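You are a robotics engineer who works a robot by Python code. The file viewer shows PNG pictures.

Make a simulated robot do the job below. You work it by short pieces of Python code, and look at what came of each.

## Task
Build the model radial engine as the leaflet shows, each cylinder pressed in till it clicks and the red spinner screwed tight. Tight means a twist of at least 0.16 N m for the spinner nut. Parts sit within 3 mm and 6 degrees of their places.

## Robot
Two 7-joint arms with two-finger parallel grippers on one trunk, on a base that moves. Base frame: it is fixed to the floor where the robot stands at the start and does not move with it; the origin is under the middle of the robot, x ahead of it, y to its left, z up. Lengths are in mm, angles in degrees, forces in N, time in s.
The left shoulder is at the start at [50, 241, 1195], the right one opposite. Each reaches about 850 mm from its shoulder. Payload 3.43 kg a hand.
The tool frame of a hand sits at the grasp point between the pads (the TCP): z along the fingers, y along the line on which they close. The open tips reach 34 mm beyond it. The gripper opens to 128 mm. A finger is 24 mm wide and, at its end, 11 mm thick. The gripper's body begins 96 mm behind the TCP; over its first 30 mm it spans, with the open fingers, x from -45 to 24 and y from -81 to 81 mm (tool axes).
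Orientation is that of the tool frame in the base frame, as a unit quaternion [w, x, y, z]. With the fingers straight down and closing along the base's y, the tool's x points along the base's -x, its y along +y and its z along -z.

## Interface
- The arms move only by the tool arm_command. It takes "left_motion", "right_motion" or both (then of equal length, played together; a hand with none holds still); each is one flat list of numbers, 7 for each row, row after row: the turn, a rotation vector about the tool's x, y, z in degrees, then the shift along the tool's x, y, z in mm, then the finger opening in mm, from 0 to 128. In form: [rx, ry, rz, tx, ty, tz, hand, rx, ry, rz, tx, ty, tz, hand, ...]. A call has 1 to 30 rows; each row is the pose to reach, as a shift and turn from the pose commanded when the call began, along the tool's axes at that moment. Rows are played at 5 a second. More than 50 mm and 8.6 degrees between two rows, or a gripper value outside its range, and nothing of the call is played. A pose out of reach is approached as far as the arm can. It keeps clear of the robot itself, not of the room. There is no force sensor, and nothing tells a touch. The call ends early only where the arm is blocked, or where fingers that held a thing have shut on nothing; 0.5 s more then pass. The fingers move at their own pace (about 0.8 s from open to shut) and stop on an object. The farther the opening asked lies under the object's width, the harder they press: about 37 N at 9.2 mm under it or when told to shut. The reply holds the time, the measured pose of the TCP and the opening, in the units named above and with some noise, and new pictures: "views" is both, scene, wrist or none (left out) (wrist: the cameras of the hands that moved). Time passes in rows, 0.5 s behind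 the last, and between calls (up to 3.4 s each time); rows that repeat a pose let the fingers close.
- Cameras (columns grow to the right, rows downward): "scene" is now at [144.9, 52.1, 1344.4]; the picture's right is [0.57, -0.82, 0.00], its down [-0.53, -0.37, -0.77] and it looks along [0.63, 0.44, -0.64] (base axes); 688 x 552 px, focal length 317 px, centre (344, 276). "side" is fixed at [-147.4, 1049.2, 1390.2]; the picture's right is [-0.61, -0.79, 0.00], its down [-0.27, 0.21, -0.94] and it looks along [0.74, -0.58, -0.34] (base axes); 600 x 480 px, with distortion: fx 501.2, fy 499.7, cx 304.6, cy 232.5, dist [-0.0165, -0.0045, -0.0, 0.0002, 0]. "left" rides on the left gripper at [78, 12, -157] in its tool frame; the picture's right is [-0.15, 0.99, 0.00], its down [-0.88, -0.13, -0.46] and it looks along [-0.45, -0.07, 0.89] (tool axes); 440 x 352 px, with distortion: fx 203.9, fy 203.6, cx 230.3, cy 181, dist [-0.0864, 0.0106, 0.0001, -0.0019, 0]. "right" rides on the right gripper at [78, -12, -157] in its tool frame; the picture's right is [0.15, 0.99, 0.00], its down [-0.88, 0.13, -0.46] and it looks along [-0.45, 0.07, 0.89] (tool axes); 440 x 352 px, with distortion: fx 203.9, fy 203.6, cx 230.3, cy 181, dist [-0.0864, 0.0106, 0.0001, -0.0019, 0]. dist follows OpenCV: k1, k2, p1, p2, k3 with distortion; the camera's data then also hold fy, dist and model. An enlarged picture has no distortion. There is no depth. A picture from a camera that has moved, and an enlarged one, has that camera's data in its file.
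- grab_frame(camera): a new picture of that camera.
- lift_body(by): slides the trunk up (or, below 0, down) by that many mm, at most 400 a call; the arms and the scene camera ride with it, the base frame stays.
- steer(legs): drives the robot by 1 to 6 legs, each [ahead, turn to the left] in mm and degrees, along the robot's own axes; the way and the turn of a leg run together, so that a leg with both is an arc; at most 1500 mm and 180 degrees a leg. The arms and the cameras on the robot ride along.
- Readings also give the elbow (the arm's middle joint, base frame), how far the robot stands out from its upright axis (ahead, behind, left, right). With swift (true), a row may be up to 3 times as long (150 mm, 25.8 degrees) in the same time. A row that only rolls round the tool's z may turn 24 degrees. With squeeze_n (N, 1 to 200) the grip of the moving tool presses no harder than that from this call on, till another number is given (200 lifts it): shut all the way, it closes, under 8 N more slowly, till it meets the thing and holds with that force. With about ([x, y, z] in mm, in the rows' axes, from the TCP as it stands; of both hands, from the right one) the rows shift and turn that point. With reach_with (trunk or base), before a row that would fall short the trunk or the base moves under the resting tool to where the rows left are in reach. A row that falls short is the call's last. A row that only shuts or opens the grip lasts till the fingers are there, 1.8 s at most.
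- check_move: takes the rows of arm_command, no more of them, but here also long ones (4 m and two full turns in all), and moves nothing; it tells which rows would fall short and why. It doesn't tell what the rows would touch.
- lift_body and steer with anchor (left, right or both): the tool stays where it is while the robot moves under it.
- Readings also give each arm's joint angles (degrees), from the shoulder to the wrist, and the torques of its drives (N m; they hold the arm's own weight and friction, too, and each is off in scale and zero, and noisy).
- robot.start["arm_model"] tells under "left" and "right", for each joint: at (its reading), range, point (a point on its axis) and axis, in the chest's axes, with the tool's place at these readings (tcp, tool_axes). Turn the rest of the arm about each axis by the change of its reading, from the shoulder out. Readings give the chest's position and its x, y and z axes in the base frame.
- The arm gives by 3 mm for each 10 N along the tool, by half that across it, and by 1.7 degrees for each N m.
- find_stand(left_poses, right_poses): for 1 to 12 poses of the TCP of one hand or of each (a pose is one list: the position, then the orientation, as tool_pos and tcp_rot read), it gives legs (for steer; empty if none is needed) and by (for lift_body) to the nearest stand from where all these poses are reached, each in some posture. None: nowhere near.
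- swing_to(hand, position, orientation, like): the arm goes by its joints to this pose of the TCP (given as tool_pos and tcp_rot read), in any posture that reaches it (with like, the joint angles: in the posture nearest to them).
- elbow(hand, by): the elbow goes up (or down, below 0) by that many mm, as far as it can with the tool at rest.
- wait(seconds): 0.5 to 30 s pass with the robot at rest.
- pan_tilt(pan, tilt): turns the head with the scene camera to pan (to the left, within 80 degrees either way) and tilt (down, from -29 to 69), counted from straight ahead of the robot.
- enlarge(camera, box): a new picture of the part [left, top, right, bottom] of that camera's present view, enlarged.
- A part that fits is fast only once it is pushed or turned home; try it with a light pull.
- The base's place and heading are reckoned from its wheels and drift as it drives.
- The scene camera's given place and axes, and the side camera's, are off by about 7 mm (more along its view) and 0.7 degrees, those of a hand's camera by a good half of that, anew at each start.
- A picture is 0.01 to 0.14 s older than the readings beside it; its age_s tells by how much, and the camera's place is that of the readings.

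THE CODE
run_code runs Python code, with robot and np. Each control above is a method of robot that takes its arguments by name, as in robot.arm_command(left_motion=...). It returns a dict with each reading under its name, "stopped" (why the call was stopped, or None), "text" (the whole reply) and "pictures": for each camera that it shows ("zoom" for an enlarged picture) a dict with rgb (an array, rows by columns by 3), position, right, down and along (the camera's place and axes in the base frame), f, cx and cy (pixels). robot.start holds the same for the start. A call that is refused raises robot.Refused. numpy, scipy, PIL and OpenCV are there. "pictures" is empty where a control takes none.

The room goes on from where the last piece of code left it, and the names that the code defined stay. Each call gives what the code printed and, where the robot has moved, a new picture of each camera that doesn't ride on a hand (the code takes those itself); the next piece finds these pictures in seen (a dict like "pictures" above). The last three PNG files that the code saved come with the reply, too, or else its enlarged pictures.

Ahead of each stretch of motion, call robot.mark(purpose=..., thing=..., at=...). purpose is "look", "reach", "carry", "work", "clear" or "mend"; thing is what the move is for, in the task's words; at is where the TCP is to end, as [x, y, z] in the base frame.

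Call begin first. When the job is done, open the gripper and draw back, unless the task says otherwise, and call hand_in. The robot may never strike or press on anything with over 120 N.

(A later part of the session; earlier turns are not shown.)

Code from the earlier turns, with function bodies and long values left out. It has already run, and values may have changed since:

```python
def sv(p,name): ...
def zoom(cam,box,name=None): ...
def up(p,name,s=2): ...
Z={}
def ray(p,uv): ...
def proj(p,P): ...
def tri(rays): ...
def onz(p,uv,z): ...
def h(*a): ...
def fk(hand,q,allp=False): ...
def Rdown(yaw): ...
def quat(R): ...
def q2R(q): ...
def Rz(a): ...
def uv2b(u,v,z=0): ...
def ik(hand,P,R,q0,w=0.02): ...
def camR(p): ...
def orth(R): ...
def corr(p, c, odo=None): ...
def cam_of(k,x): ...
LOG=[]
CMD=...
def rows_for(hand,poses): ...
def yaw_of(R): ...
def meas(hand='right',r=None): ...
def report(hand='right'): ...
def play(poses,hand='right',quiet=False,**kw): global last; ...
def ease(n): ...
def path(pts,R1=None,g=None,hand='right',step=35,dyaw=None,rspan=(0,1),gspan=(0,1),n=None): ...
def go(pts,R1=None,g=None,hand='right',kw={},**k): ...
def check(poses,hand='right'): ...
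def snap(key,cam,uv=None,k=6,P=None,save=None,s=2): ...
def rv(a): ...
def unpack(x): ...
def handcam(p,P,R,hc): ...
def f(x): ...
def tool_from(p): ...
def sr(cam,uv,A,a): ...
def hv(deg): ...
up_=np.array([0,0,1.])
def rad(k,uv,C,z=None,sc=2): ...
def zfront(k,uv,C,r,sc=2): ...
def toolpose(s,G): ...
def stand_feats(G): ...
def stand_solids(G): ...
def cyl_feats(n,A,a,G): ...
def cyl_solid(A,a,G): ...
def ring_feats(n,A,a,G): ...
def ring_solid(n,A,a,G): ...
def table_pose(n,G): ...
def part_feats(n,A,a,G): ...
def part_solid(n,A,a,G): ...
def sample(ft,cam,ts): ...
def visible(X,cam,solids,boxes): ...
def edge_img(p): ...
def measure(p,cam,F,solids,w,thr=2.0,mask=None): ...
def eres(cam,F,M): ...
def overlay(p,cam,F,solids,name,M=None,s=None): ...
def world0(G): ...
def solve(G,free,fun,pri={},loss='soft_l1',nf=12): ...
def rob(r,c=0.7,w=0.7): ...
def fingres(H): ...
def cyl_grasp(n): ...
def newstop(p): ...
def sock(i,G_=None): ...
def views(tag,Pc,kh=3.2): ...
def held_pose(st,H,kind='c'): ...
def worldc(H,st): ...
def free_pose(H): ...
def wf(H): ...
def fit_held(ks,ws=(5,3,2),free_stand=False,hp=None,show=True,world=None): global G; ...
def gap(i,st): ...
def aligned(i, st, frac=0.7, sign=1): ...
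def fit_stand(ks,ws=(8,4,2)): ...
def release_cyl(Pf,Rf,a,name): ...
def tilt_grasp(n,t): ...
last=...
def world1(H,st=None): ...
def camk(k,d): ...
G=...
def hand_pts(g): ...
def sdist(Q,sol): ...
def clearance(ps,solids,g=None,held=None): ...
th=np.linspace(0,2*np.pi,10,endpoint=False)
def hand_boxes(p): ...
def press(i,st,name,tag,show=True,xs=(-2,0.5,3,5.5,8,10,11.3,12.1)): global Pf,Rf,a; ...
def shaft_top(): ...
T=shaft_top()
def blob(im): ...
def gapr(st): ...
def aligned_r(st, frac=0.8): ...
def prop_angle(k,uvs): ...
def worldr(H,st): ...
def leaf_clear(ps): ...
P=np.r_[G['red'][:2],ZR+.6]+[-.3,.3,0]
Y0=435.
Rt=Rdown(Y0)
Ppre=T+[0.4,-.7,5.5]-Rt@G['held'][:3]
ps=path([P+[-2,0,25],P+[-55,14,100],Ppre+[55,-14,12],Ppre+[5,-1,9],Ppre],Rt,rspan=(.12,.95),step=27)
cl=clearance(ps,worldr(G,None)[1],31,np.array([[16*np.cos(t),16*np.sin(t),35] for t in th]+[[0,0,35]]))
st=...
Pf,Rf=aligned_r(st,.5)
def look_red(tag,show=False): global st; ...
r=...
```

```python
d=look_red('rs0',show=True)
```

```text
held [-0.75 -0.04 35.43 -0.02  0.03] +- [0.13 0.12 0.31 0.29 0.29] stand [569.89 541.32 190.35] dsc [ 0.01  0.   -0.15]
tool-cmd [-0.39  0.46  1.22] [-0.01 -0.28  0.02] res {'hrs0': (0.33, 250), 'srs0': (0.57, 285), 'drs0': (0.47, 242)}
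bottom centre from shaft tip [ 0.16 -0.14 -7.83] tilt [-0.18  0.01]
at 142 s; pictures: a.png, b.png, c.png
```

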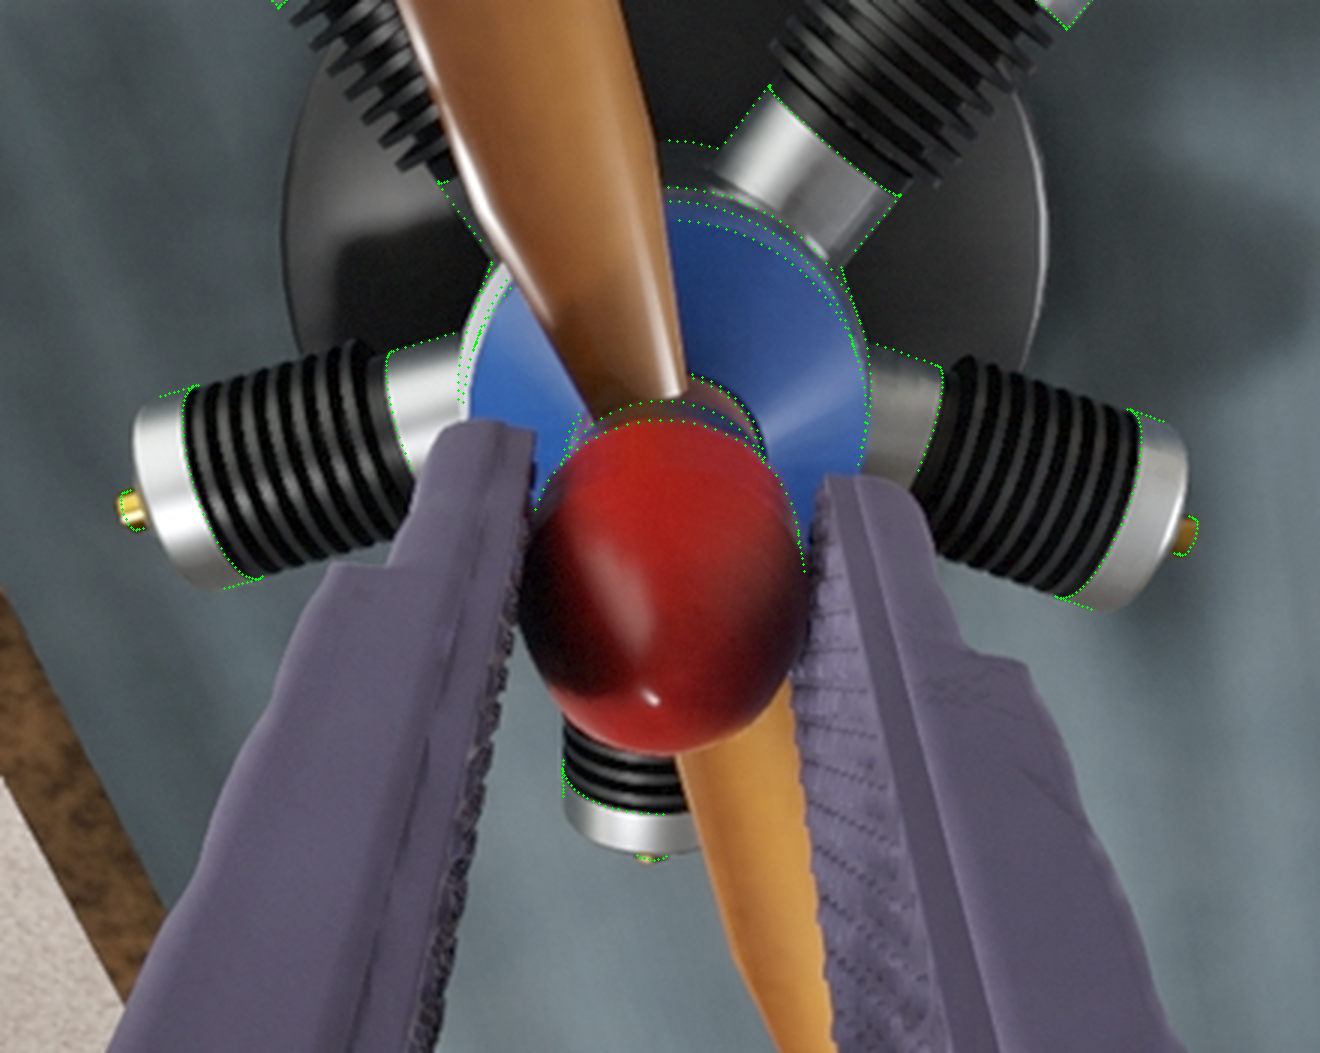

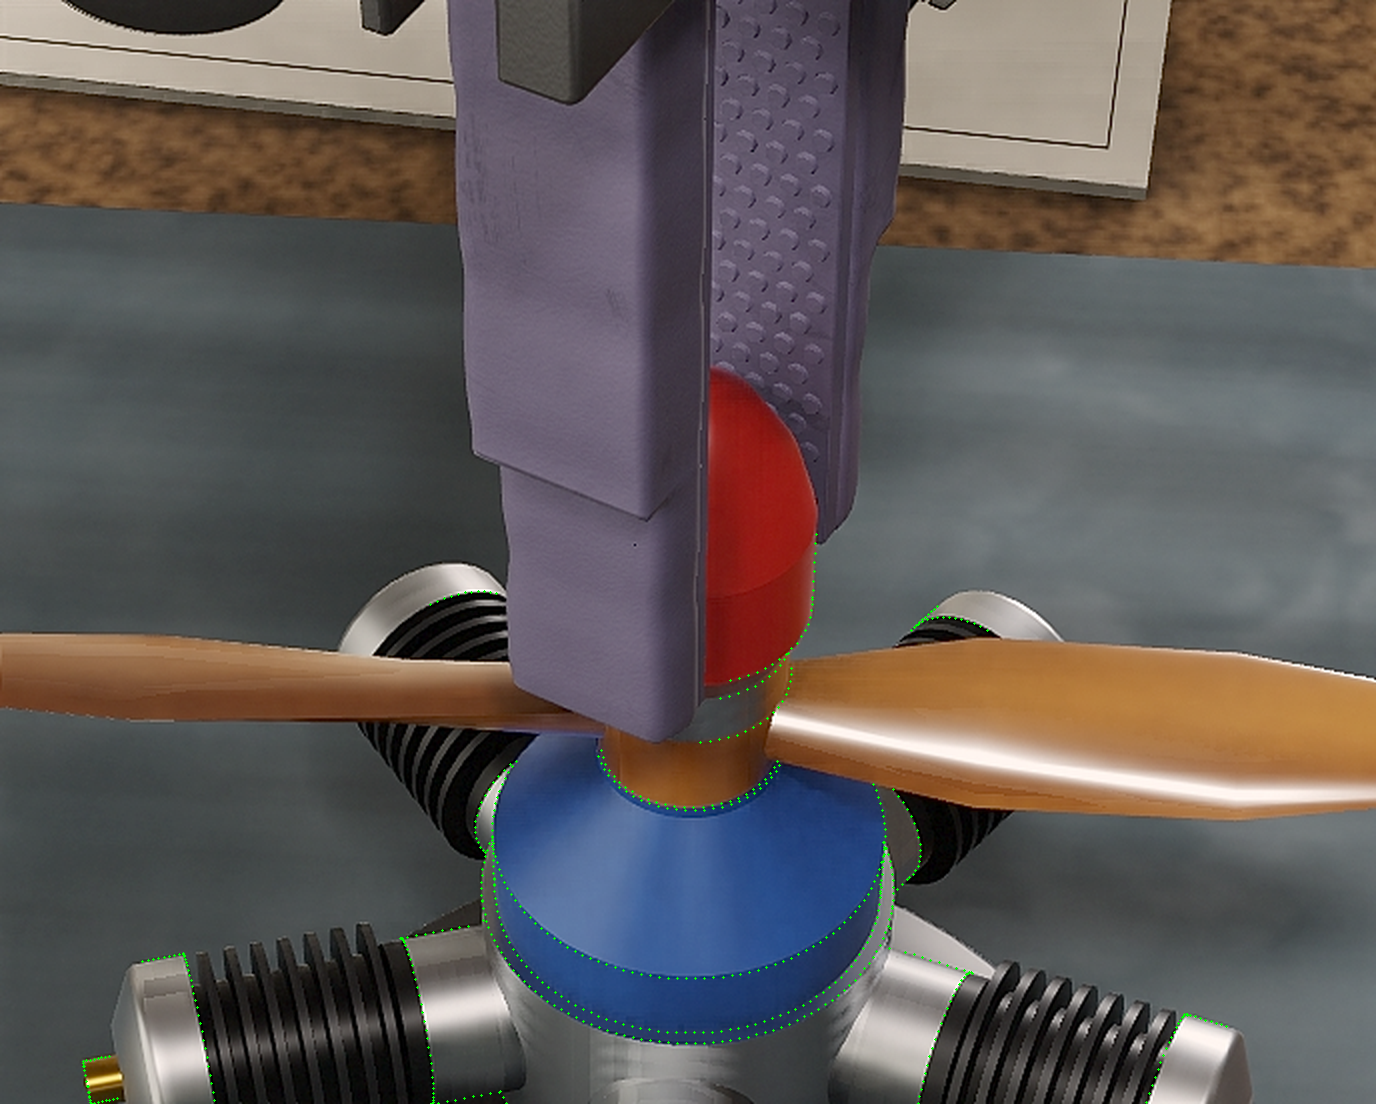

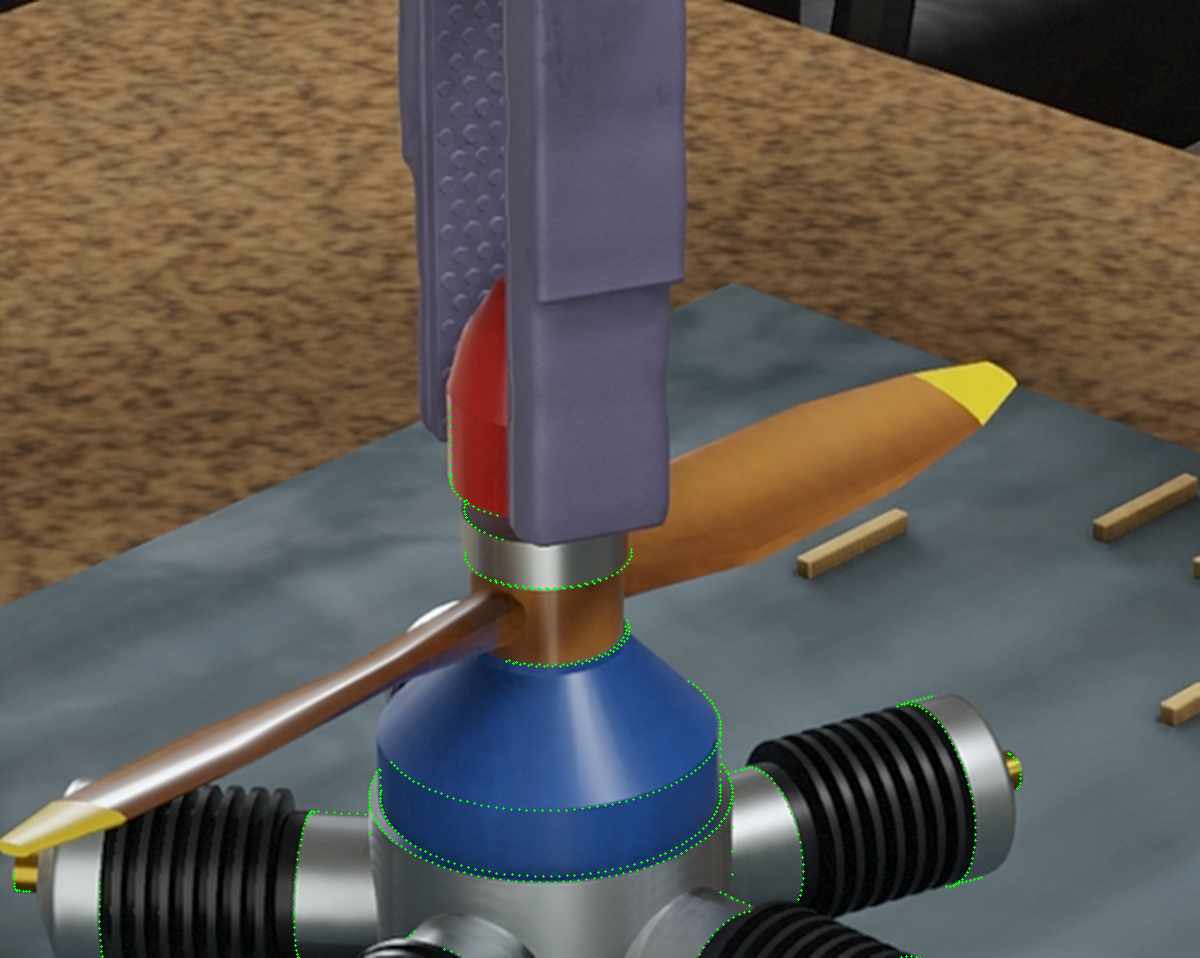

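```python
def twist(deg,feed,g=None,step=22,ab=None,pre=[],post=[],**kw):
    """roll about the spinner's axis; pre/post: openings of rows before/after"""
    global last
    P0,R0,g0=CMD['right']; g=g0 if g is None else g
    ab=np.array([G['held'][0],G['held'][1],0.]) if ab is None else np.array(ab,float)
    n=int(np.ceil(abs(deg)/step)); rows=[]
    for o in pre: rows+=[0,0,0,0,0,0,o]
    for i in range(1,n+1): rows+=[0,0,deg*i/n,0,0,feed*i/n,g]
    for o in post: rows+=[0,0,deg,0,0,feed,o]
    r=robot.arm_command(right_motion=[round(float(a),3) for a in rows],about=[round(float(a),3) for a in ab],**kw); last=r
    R1=R0@Rz(deg); P1=P0+R0@(ab+[0,0,feed])-R1@ab
    CMD['right']=[P1,R1,rows[-1]]
    LOG.append(('right',[P1.copy(),R1.copy()],{k:v for k,v in r.items() if k!='pictures'}))
    report('right')
    tail=r['text'].split('head pan, tilt')[-1].split('\n',1)
    if len(tail)>1: print('TEXT:',tail[1])
    print([l for l in r['text'].split('\n') if 'allow' in l])
    return r
robot.mark(purpose='work',thing='red spinner',at=[570.3,540.7,1001.0])
try:
    twist(160,1.0)
    d=look_red('rs1',show=True)
except robot.Refused as e:
    print('refused',e)
```

```text
t 143.6 right pos [ 568.8  539.3 1005. ] err [-1.57 -0.69  1.  ] rot err [-0.21 -0.22 -0.06] open 31.2 stopped None
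   q [89.4, 47.1, -81.3, 103.1, 91.5, -98.3, 3.8] tau [11.29, -2.53, 4.91, -0.18, 0.02, 0.74, 0.15] chest [83.6, 391.6, 1198.4]
["right joints allow a turn about the tool's z of: [170.0, -170.0]"]
held [-0.9  -0.1  35.36 -0.05  0.04] +- [0.13 0.11 0.31 0.29 0.29] stand [569.89 541.32 190.35] dsc [ 0.02 -0.04 -0.16]
tool-cmd [-0.78  0.42  1.68] [-0.1  -0.24 -0.06] res {'hrs1': (0.45, 236), 'srs1': (0.53, 286), 'drs1': (0.27, 244)}
bottom centre from shaft tip [-0.22 -0.08 -8.3 ] tilt [-0.07  0.17]
at 144 s; pictures: scene, side, a.png, b.png, c.png
```

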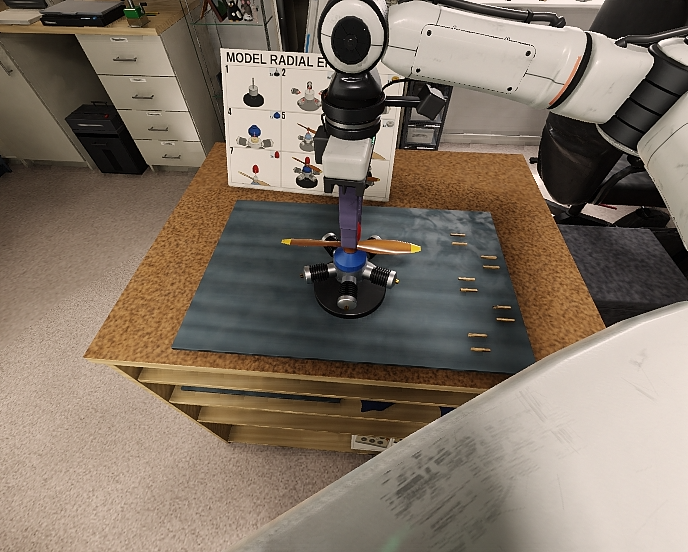

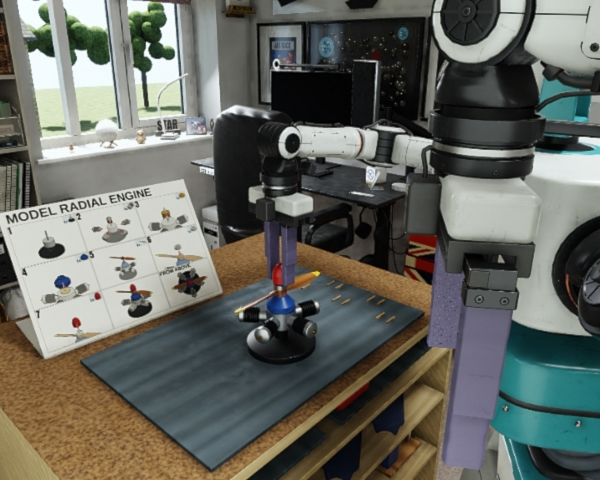

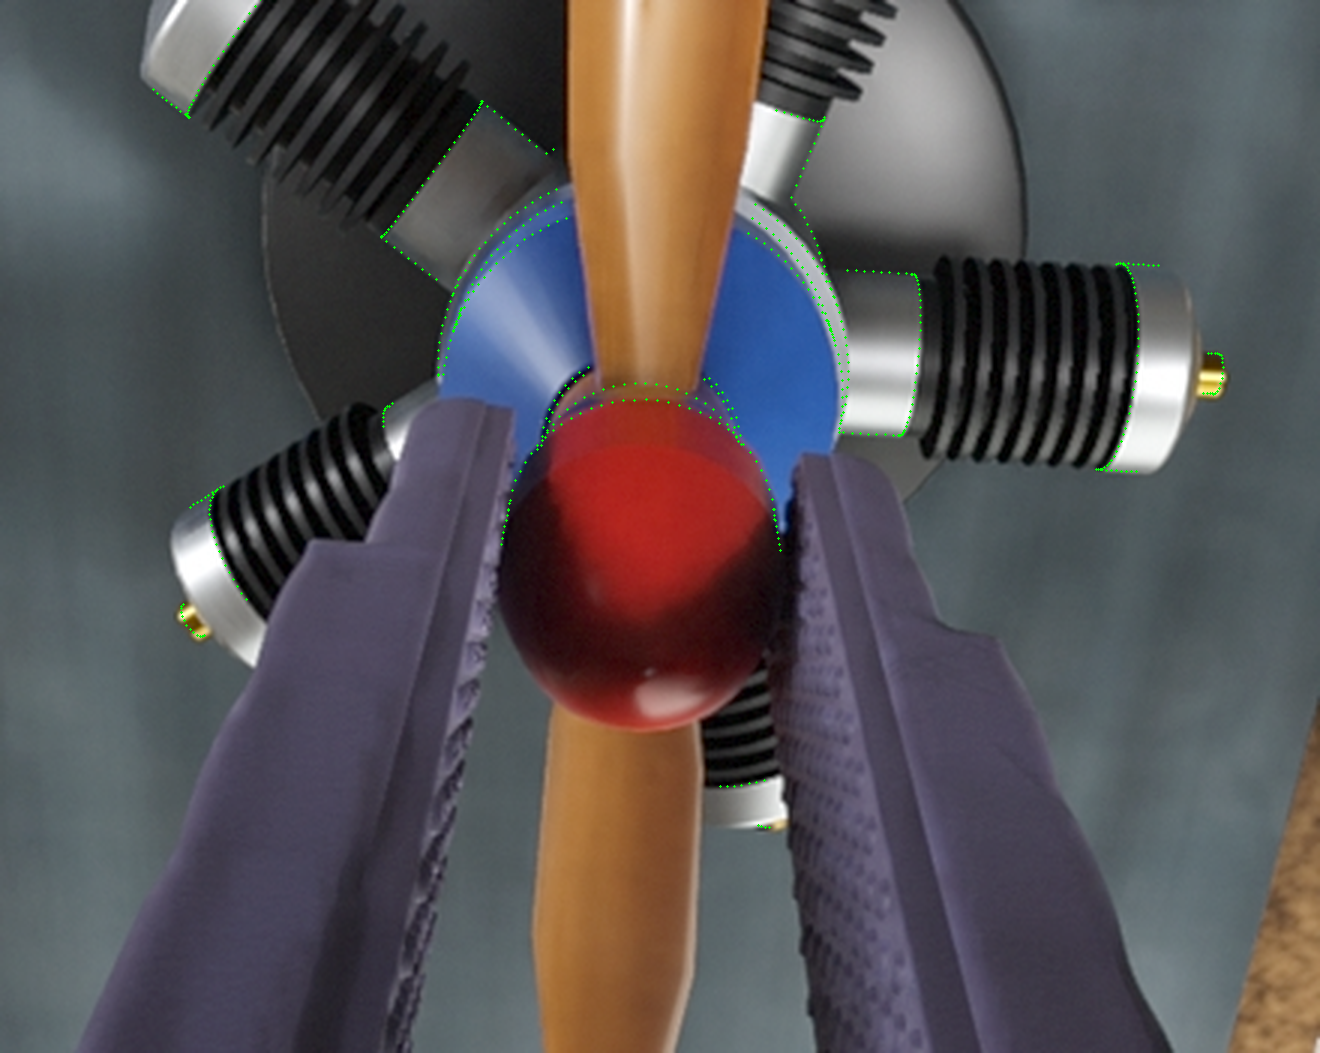

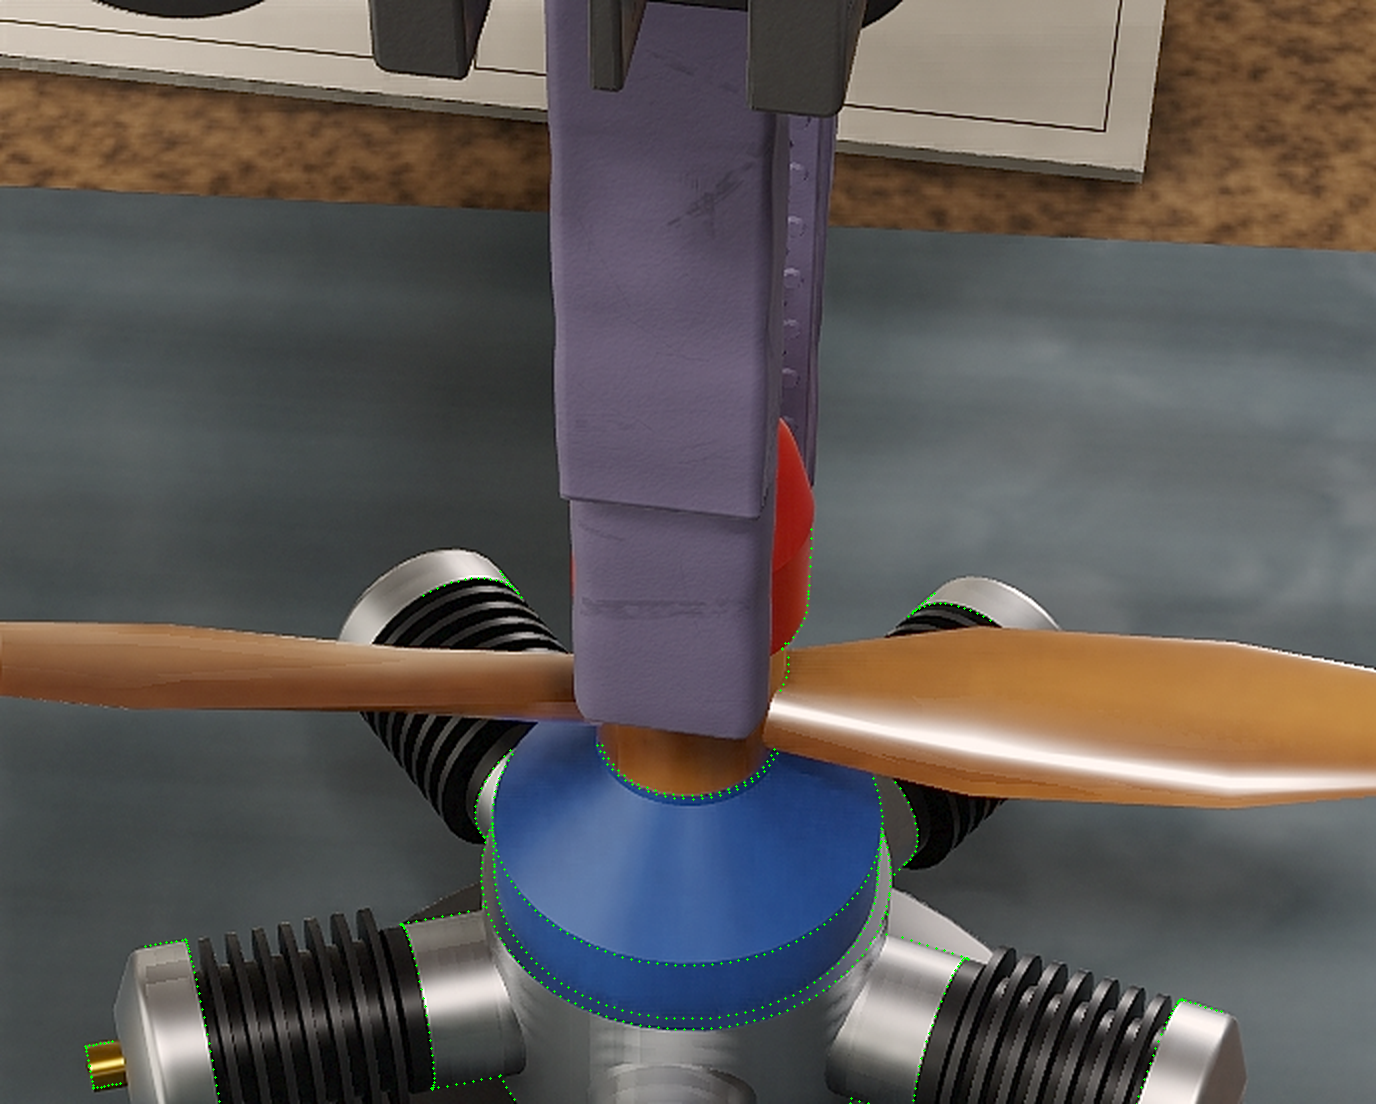

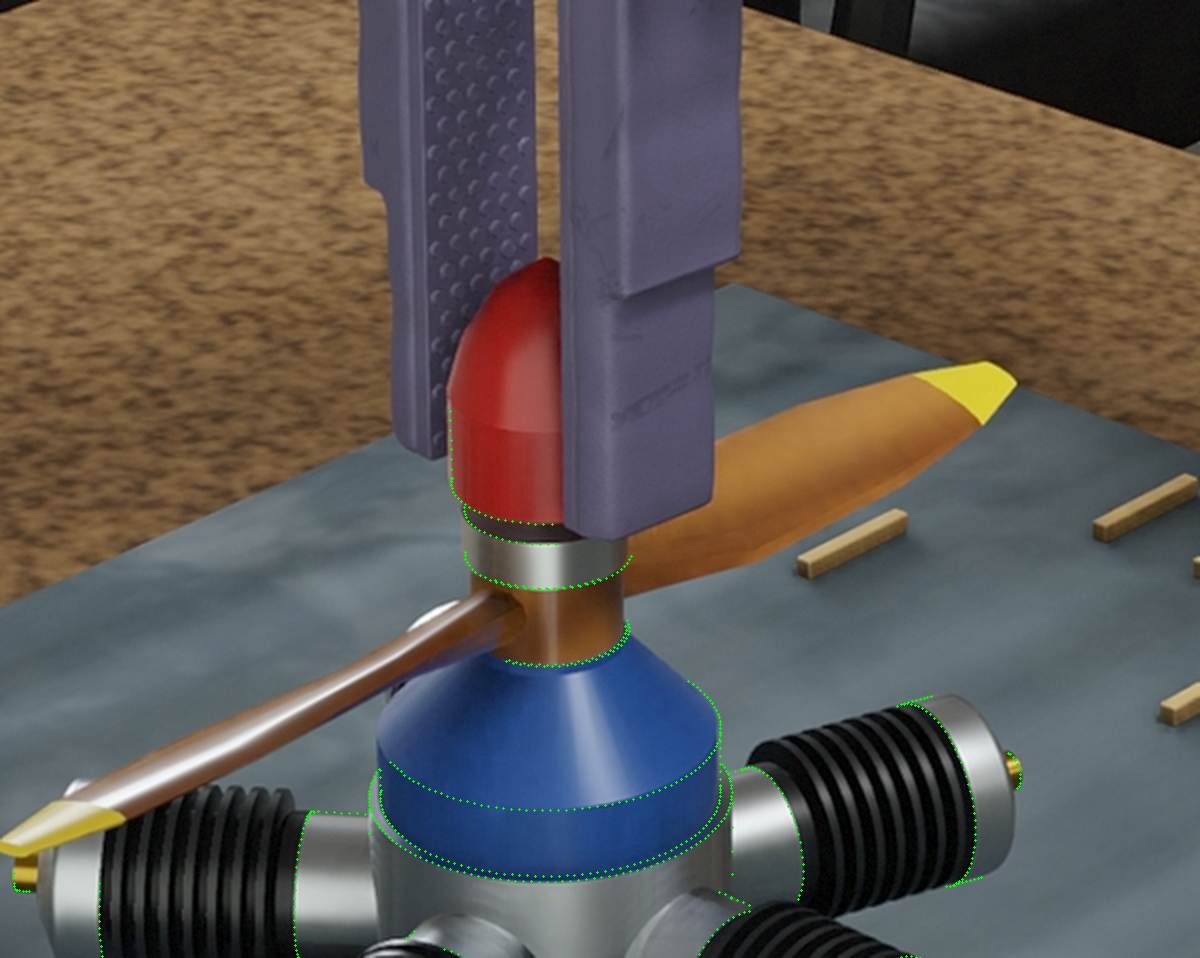

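```python
twist(160,0.8)
d=look_red('rs2',show=False)
from PIL import Image
def crop_side(k,box=(200,100,350,360),s=4):
    return Image.fromarray(np.asarray(Z[k]['rgb']).astype(np.uint8)).crop(box).resize(((box[2]-box[0])*s,(box[3]-box[1])*s),Image.BICUBIC)
def strip(ks,name='a.png',**kw):
    ims=[crop_side(k,**kw) for k in ks]; o=Image.new('RGB',(sum(i.width for i in ims),ims[0].height))
    x=0
    for i in ims: o.paste(i,(x,0)); x+=i.width
    o.save(name)
strip(['drs0','drs1','drs2'])
for k in ['drs0','drs1','drs2']: print(Z[k]['cx'],Z[k]['cy'],Z[k]['f'])
```

```text
t 145.7 right pos [ 569.6  540.  1005.2] err [-0.49 -1.76  2.  ] rot err [-0.23 -0.1  -0.09] open 31.2 stopped None
   q [92.2, 47.0, -84.7, 102.7, 93.1, -96.7, 163.7] tau [11.53, -0.81, 5.28, -0.38, -0.38, 0.69, 0.13] chest [82.5, 390.9, 1197.2]
["right joints allow a turn about the tool's z of: [0.0, -330.0]"]
held [-0.54 -0.08 35.09 -0.04 -0.  ] +- [0.14 0.11 0.31 0.29 0.29] stand [569.89 541.32 190.35] dsc [ 0.11 -0.1  -0.09]
tool-cmd [-0.49  0.48  1.81] [-0.18 -0.09 -0.05] res {'hrs2': (0.38, 218), 'srs2': (0.55, 279), 'drs2': (0.28, 251)}
bottom centre from shaft tip [-0.16  0.27 -8.7 ] tilt [-0.    0.19]
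417.1 -51.2 2988.7
417.1 -51.2 2988.7
417.1 -51.2 2988.7
at 146 s; pictures: scene, side, a.png
```

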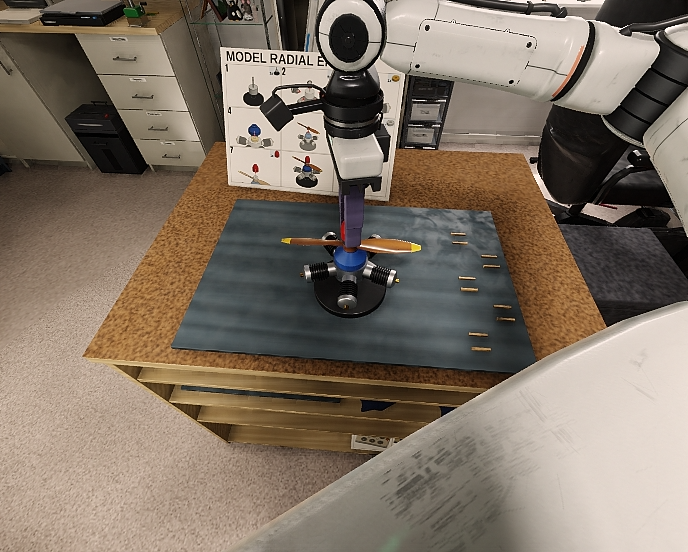

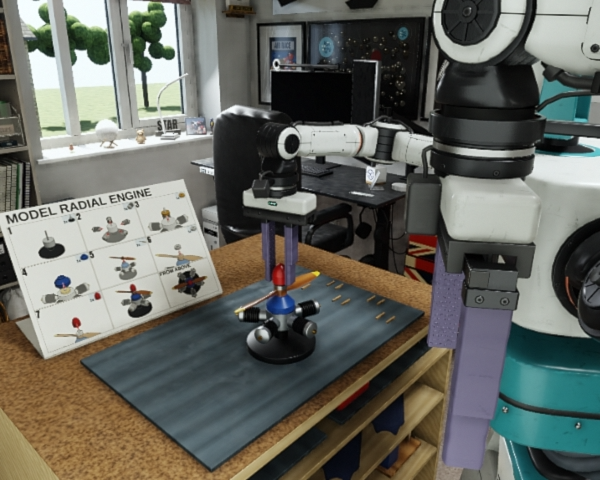

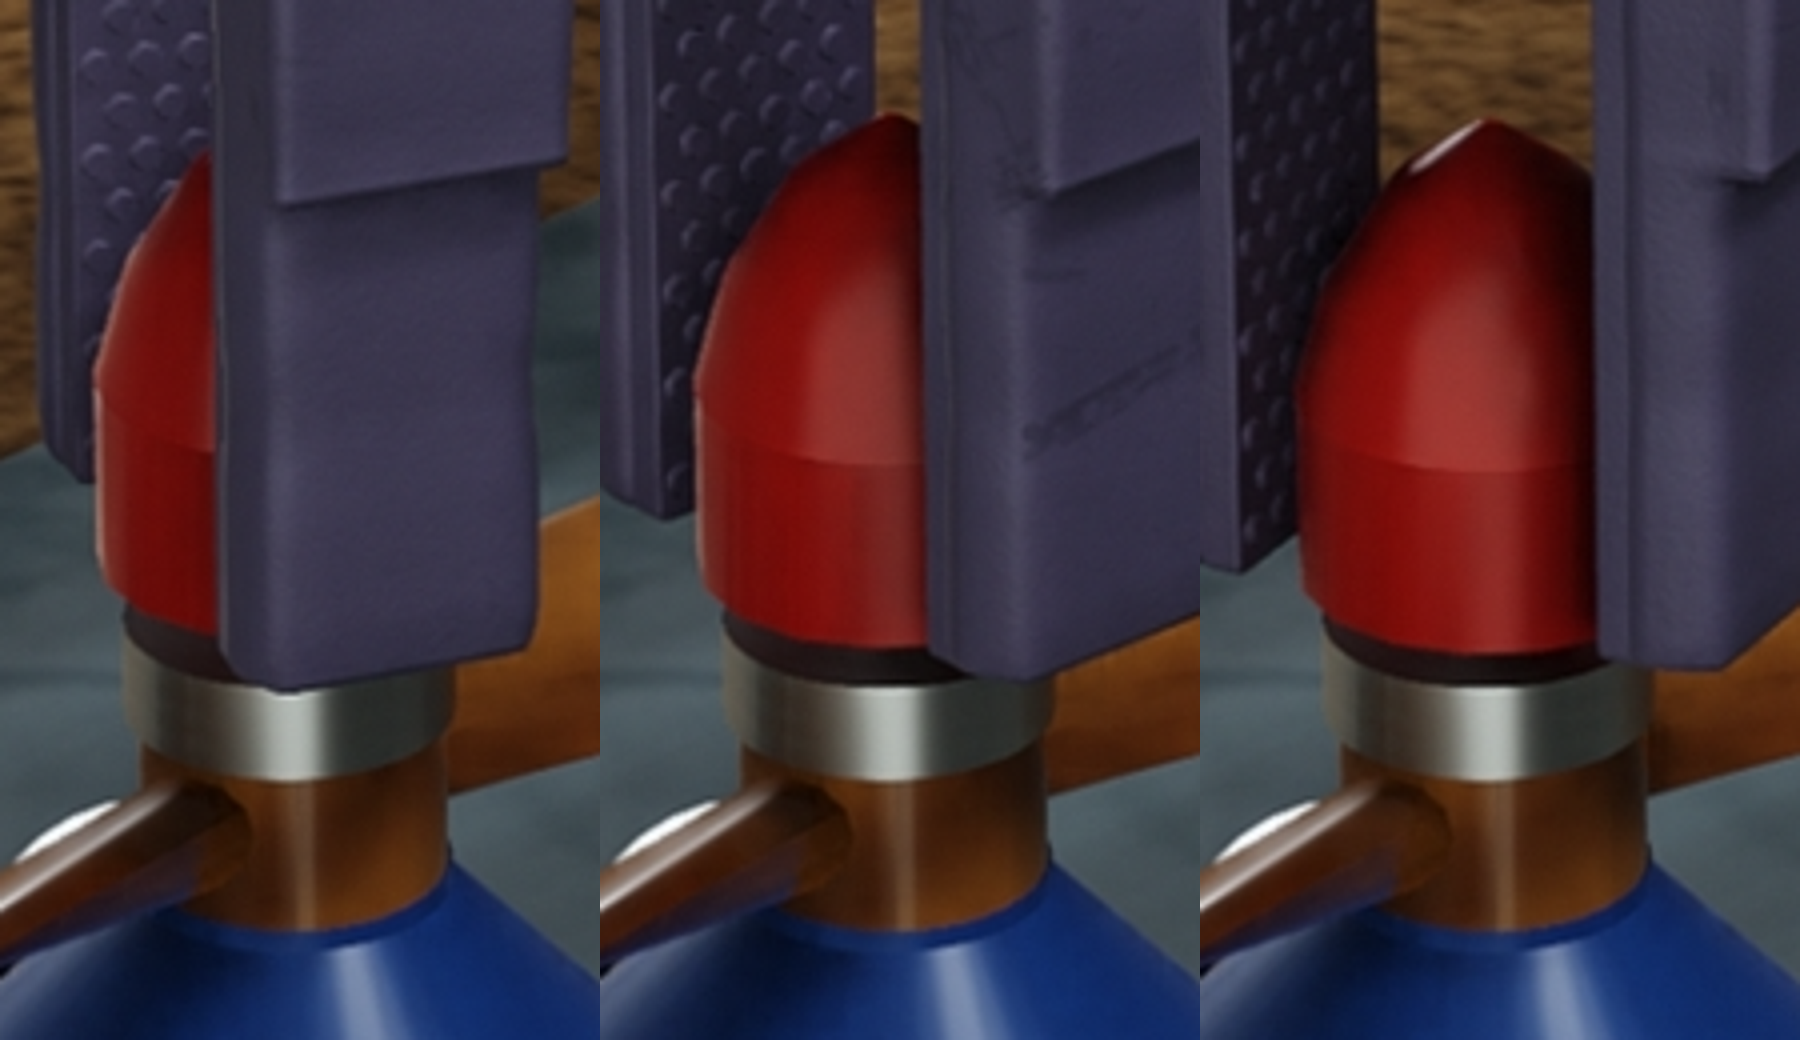

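```python
from scipy.ndimage import map_coordinates, gaussian_filter
def ring_z(k,r,zg,a0,a1,chan,w=2.0):
    c=camk(k,G); im=np.asarray(Z[k]['rgb']).astype(float); f=gaussian_filter(chan(im),0.6)
    v=c['position'][:2]-T[:2]; a_=np.degrees(np.arctan2(v[1],v[0]))
    zs=np.arange(zg-w,zg+w,0.02); an=np.radians(a_+np.linspace(a0,a1,40)); pr=[]
    for z in zs:
        P=np.c_[T[0]+r*np.cos(an),T[1]+r*np.sin(an),np.full(len(an),z)]; uv=proj(c,P)
        pr.append(map_coordinates(f,[uv[:,1]-.5,uv[:,0]-.5],order=3,prefilter=False).mean())
    g=np.abs(np.gradient(np.array(pr))); m=g>0.6*g.max(); return (zs[m]*g[m]).sum()/g[m].sum()-T[2]
red=lambda im: im[...,0]-im[...,1]
lum=lambda im: im[...,1]
for k in ['drs0','drs1','drs2']:
    print(k,'red bottom',round(ring_z(k,15.8,T[2]-8.5,-50,-32,red),2),round(ring_z(k,15.8,T[2]-8.5,-30,5,red),2),'washer top',round(ring_z(k,13.8,T[2]-13,-30,5,lum),2))
print({k:v for k,v in G.items() if not k.startswith('st') or k=='stand'})
```

```text
drs0 red bottom -7.63 -7.69 washer top -13.11
drs1 red bottom -8.23 -8.28 washer top -12.78
drs2 red bottom -8.8 -8.8 washer top -12.78
{'sc': array([ 2.34, -3.91, -2.17,  0.01, -0.25, -0.1 ]), 'si': array([ 1.05,  2.19, -0.99, -0.  ,  0.52, -0.24]), 'odo': array([-0.45,  1.94, -0.12]), 'hc': array([ 1.4 ,  1.18, -1.92,  0.21, -0.04, -0.41]), 'fg': array([-0.27,  1.02, -0.02]), 'zm': array([829.06]), 'stand': array([569.89, 541.32, 190.35]), 'sd': array([ 84.49, 149.55,  64.37,  41.21,  12.53,   8.27,   2.99,  49.24]), 'cd': array([16.04,  6.57,  7.93,  9.12, 12.5 , 13.5 , 41.1 , 58.35,  3.15, 15.84]), 'grey': array([697.92, 448.16,   8.  ,  13.57,   4.31]), 'brown': array([689.5 , 340.88,   7.97,  16.99,   4.36]), 'prop': array([605.3 , 386.75,  13.74,  12.59,   4.32]), 'blue': array([753.86, 549.33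,  29.95,  13.14,   4.41,  28.12,  11.89]), 'red': array([808.65, 482.3 ,  15.73,  13.97]), 'c1': array([507.57, 324.9 , 280.48]), 'c2': array([578.75, 281.77, 280.4 ]), 'c3': array([630.18, 347.24, 280.25]), 'c4': array([701.31, 304.08, 280.19]), 'c5': array([752.62, 369.51, 280.2 ]), 'held': array([-0.54, -0.08, 35.09, -0.04, -0.  ]), 'free': array([562.88, 480.11, 856.25, 261.74, -14.47]), 'dsc': array([ 0.11, -0.1 , -0.09]), 'dsi': array([-0.04, -0.04, -0.01]), 'odo2': array([-0.44,  0.5 ,  0.07])}
at 146 s; pictures: none, as the robot has not moved
```

```python
AX=np.array([570.35,540.95]); PITCH=1.25
def stroke(depth,back,fwd,sq=15,o=41):
    P0,R0,_=CMD['right']; P1=np.r_[AX,1013.7+depth]
    ps=[(P0+[0,0,0],R0,o)]
    n=int(np.ceil(back/23.6))
    ps+=[(P0+(P1-P0)*i/n,R0@Rz(-back*i/n),o) for i in range(1,n+1)]
    R1=R0@Rz(-back); ps+=[(P1,R1,0)]
    n=int(np.ceil(fwd/23.6))
    ps+=[(P1-up_*PITCH*fwd/360*i/n,R1@Rz(fwd*i/n),0) for i in range(1,n+1)]
    print(len(ps),'rows')
    return play(ps,squeeze_n=sq)
def side_depth(tag,zg):
    snap('d'+tag,'side',P=T-[0,0,5],k=6); k='d'+tag
    a,b=ring_z(k,15.8,T[2]+zg,-50,-32,red),ring_z(k,15.8,T[2]+zg,-30,5,red); print('red bottom',round(a,2),round(b,2)); return b
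robot.mark(purpose='work',thing='red spinner',at=[570.35,540.95,1003.8])
try:
    stroke(-8.8,325,325)
    dep=side_depth('rs3',-9.9); strip(['drs1','drs2','drs3'])
except robot.Refused as e:
    print('refused',e)
```

```text
30 rows
t 153.8 right pos [ 570.   542.2 1002.1] err [-0.35  1.25 -1.67] rot err [-0.17 -0.01 -0.35] open 30.7 stopped None
   q [91.4, 47.1, -84.1, 103.0, 92.6, -96.7, 164.0] tau [12.65, -1.15, 6.34, -0.37, 0.12, 0.04, 0.04] chest [83.0, 391.1, 1197.7]
red bottom -10.01 -9.97
at 154 s; pictures: scene, side, a.png
```

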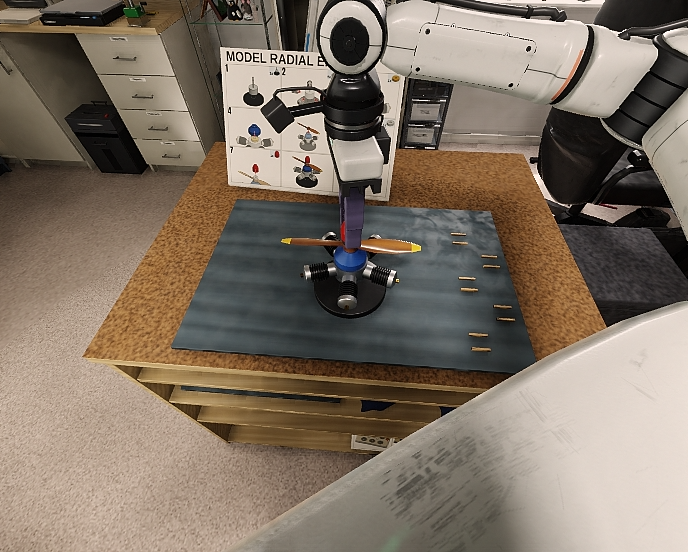

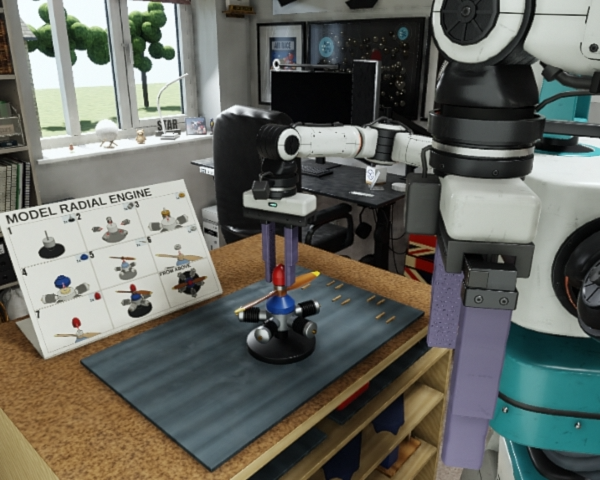

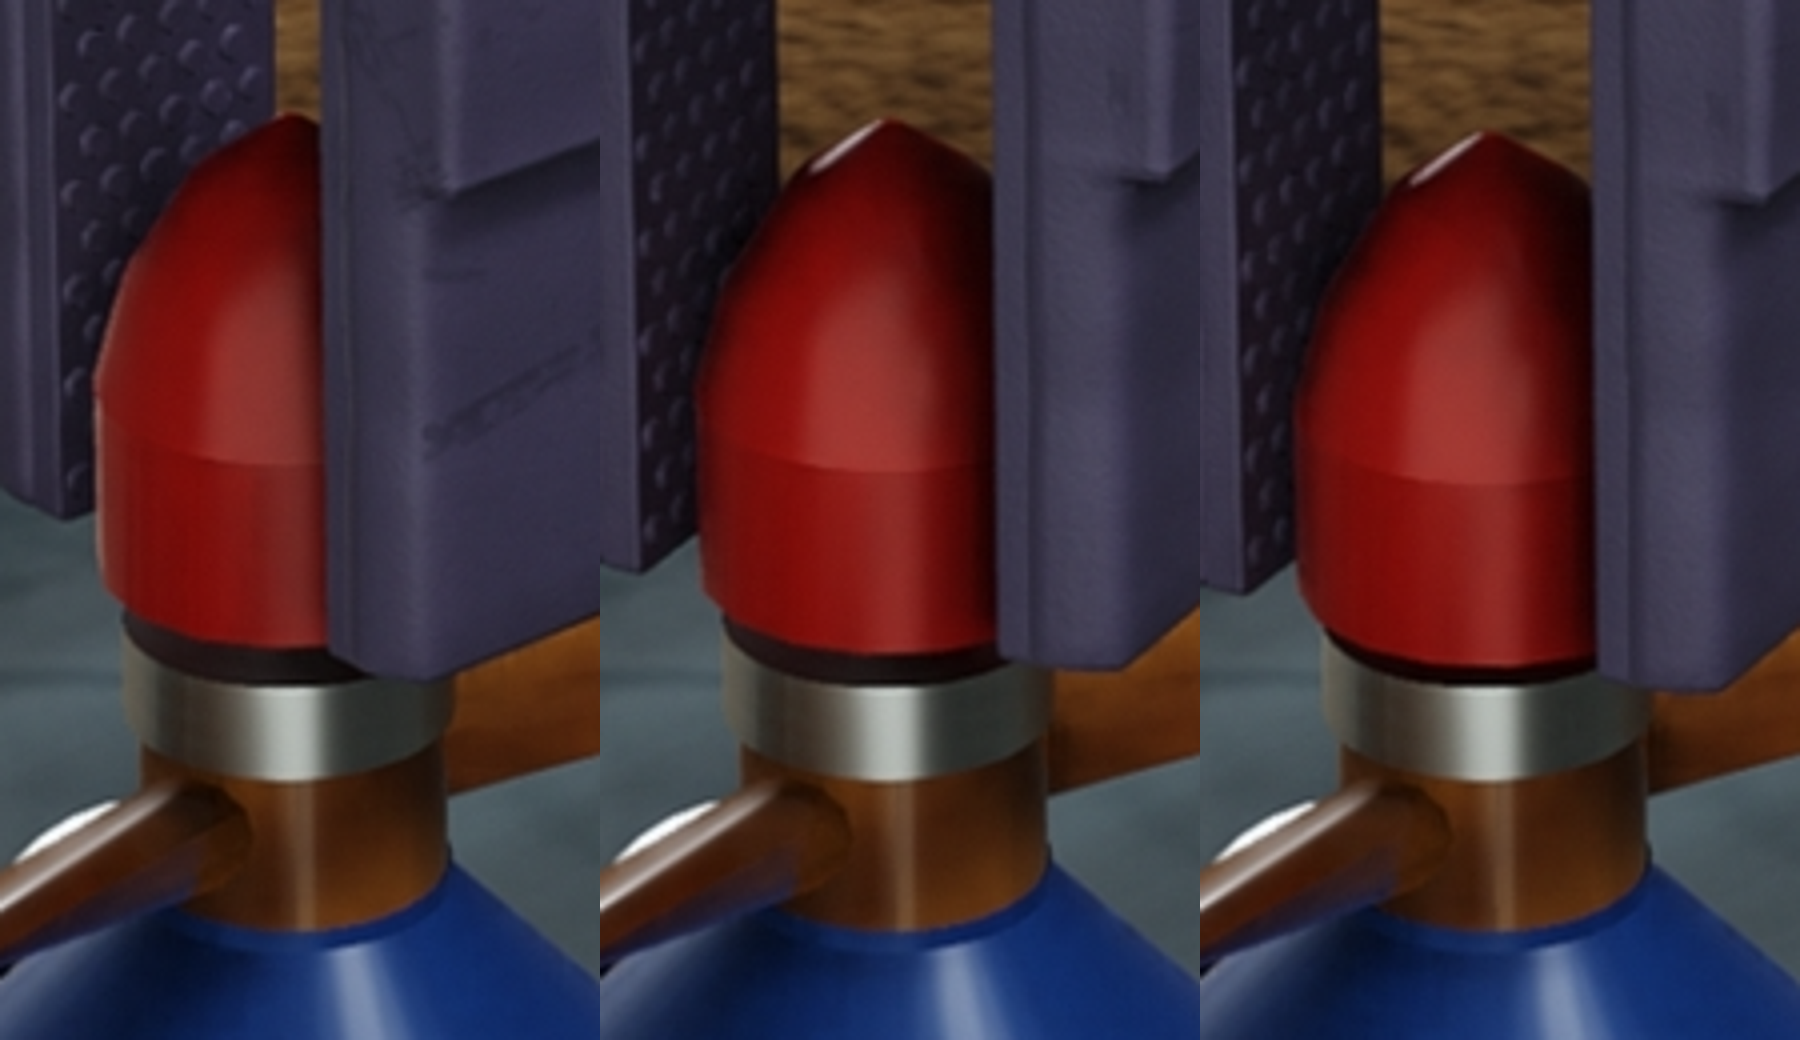

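```python
robot.mark(purpose='work',thing='red spinner',at=[570.35,540.95,1002.9])
stroke(-9.97+0.3,325,325)
dep=side_depth('rs4',-11.1); strip(['drs2','drs3','drs4'])
```

```text
30 rows
t 162.1 right pos [ 570.1  540.5 1002.5] err [-0.25 -0.45 -0.4 ] rot err [-0.13 -0.17 -0.35] open 30.9 stopped None
   q [91.7, 47.2, -84.7, 103.1, 92.6, -96.4, 164.0] tau [13.43, -0.71, 6.39, -1.01, -0.24, 0.51, 0.0] chest [82.9, 391.0, 1197.7]
red bottom -11.12 -11.15
at 162 s; pictures: scene, side, a.png
```

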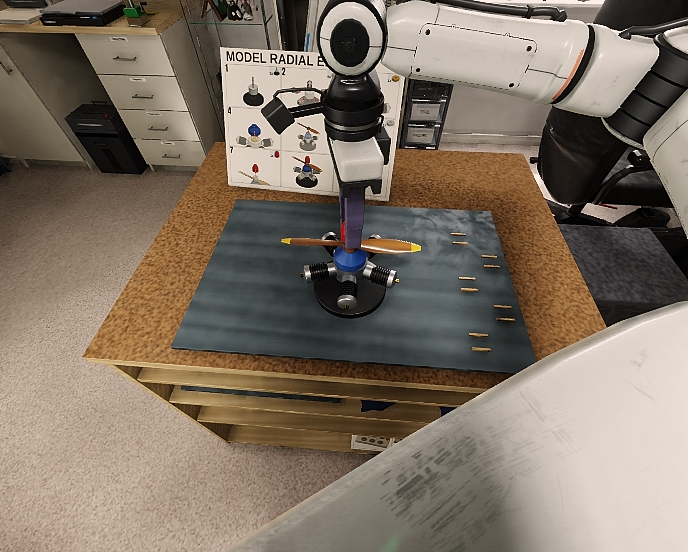

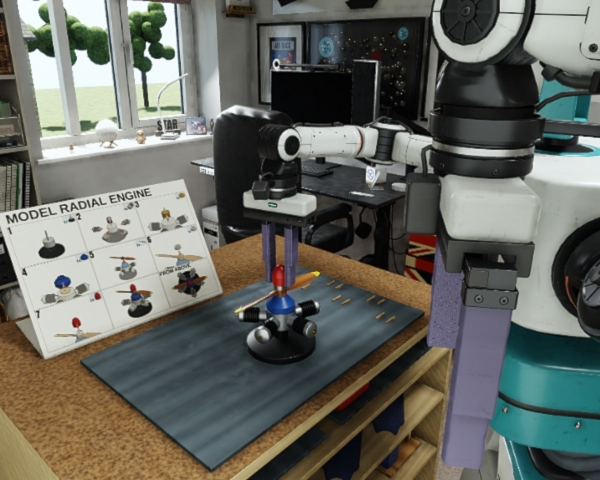

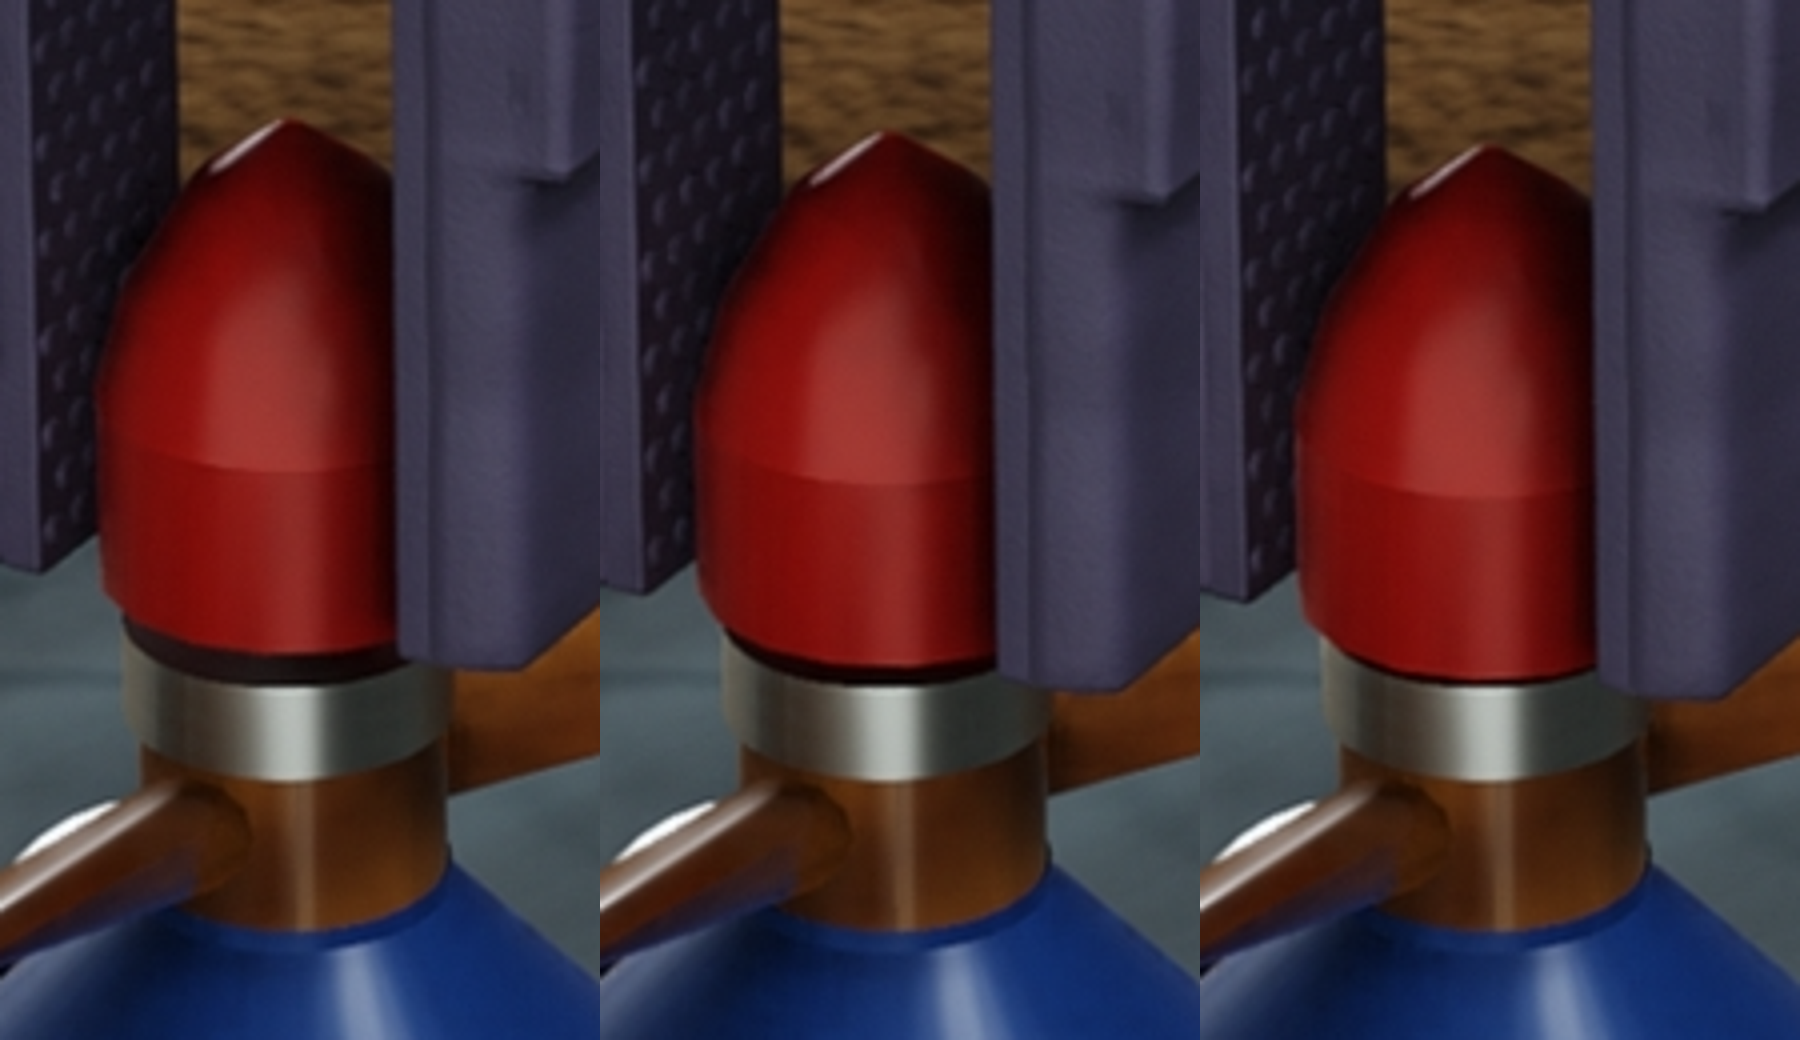

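```python
robot.mark(purpose='work',thing='red spinner',at=[570.35,540.95,1001.8])
stroke(-11.13+0.4,325,325)
dep=side_depth('rs5',-12.2); strip(['drs3','drs4','drs5'])
def tip_z(k):
    return ring_z(k,15.8,T[2]+ (dep+15.9),-5,12,lum,w=2.5)
for k in ['drs3','drs4','drs5']: print(k,tip_z(k))
print([m for m in dir(robot) if not m.startswith('_')])
print(robot.grab_frame(camera='side')['text'])
```

```text
30 rows
t 170.5 right pos [ 568.7  539.  1001. ] err [-1.65 -1.95 -0.84] rot err [-0.13 -0.17 -0.09] open 31.0 stopped None
   q [89.8, 47.2, -82.8, 103.2, 91.5, -97.1, 163.8] tau [12.64, -0.69, 6.1, 0.21, 0.13, 0.17, 0.1] chest [84.5, 390.9, 1198.4]
red bottom -12.23 -12.09
drs3 6.048856258424962
drs4 4.922238634072983
drs5 3.8108579938232197
['Refused', 'start']
taken
at 171 s; pictures: scene, side, a.png
```

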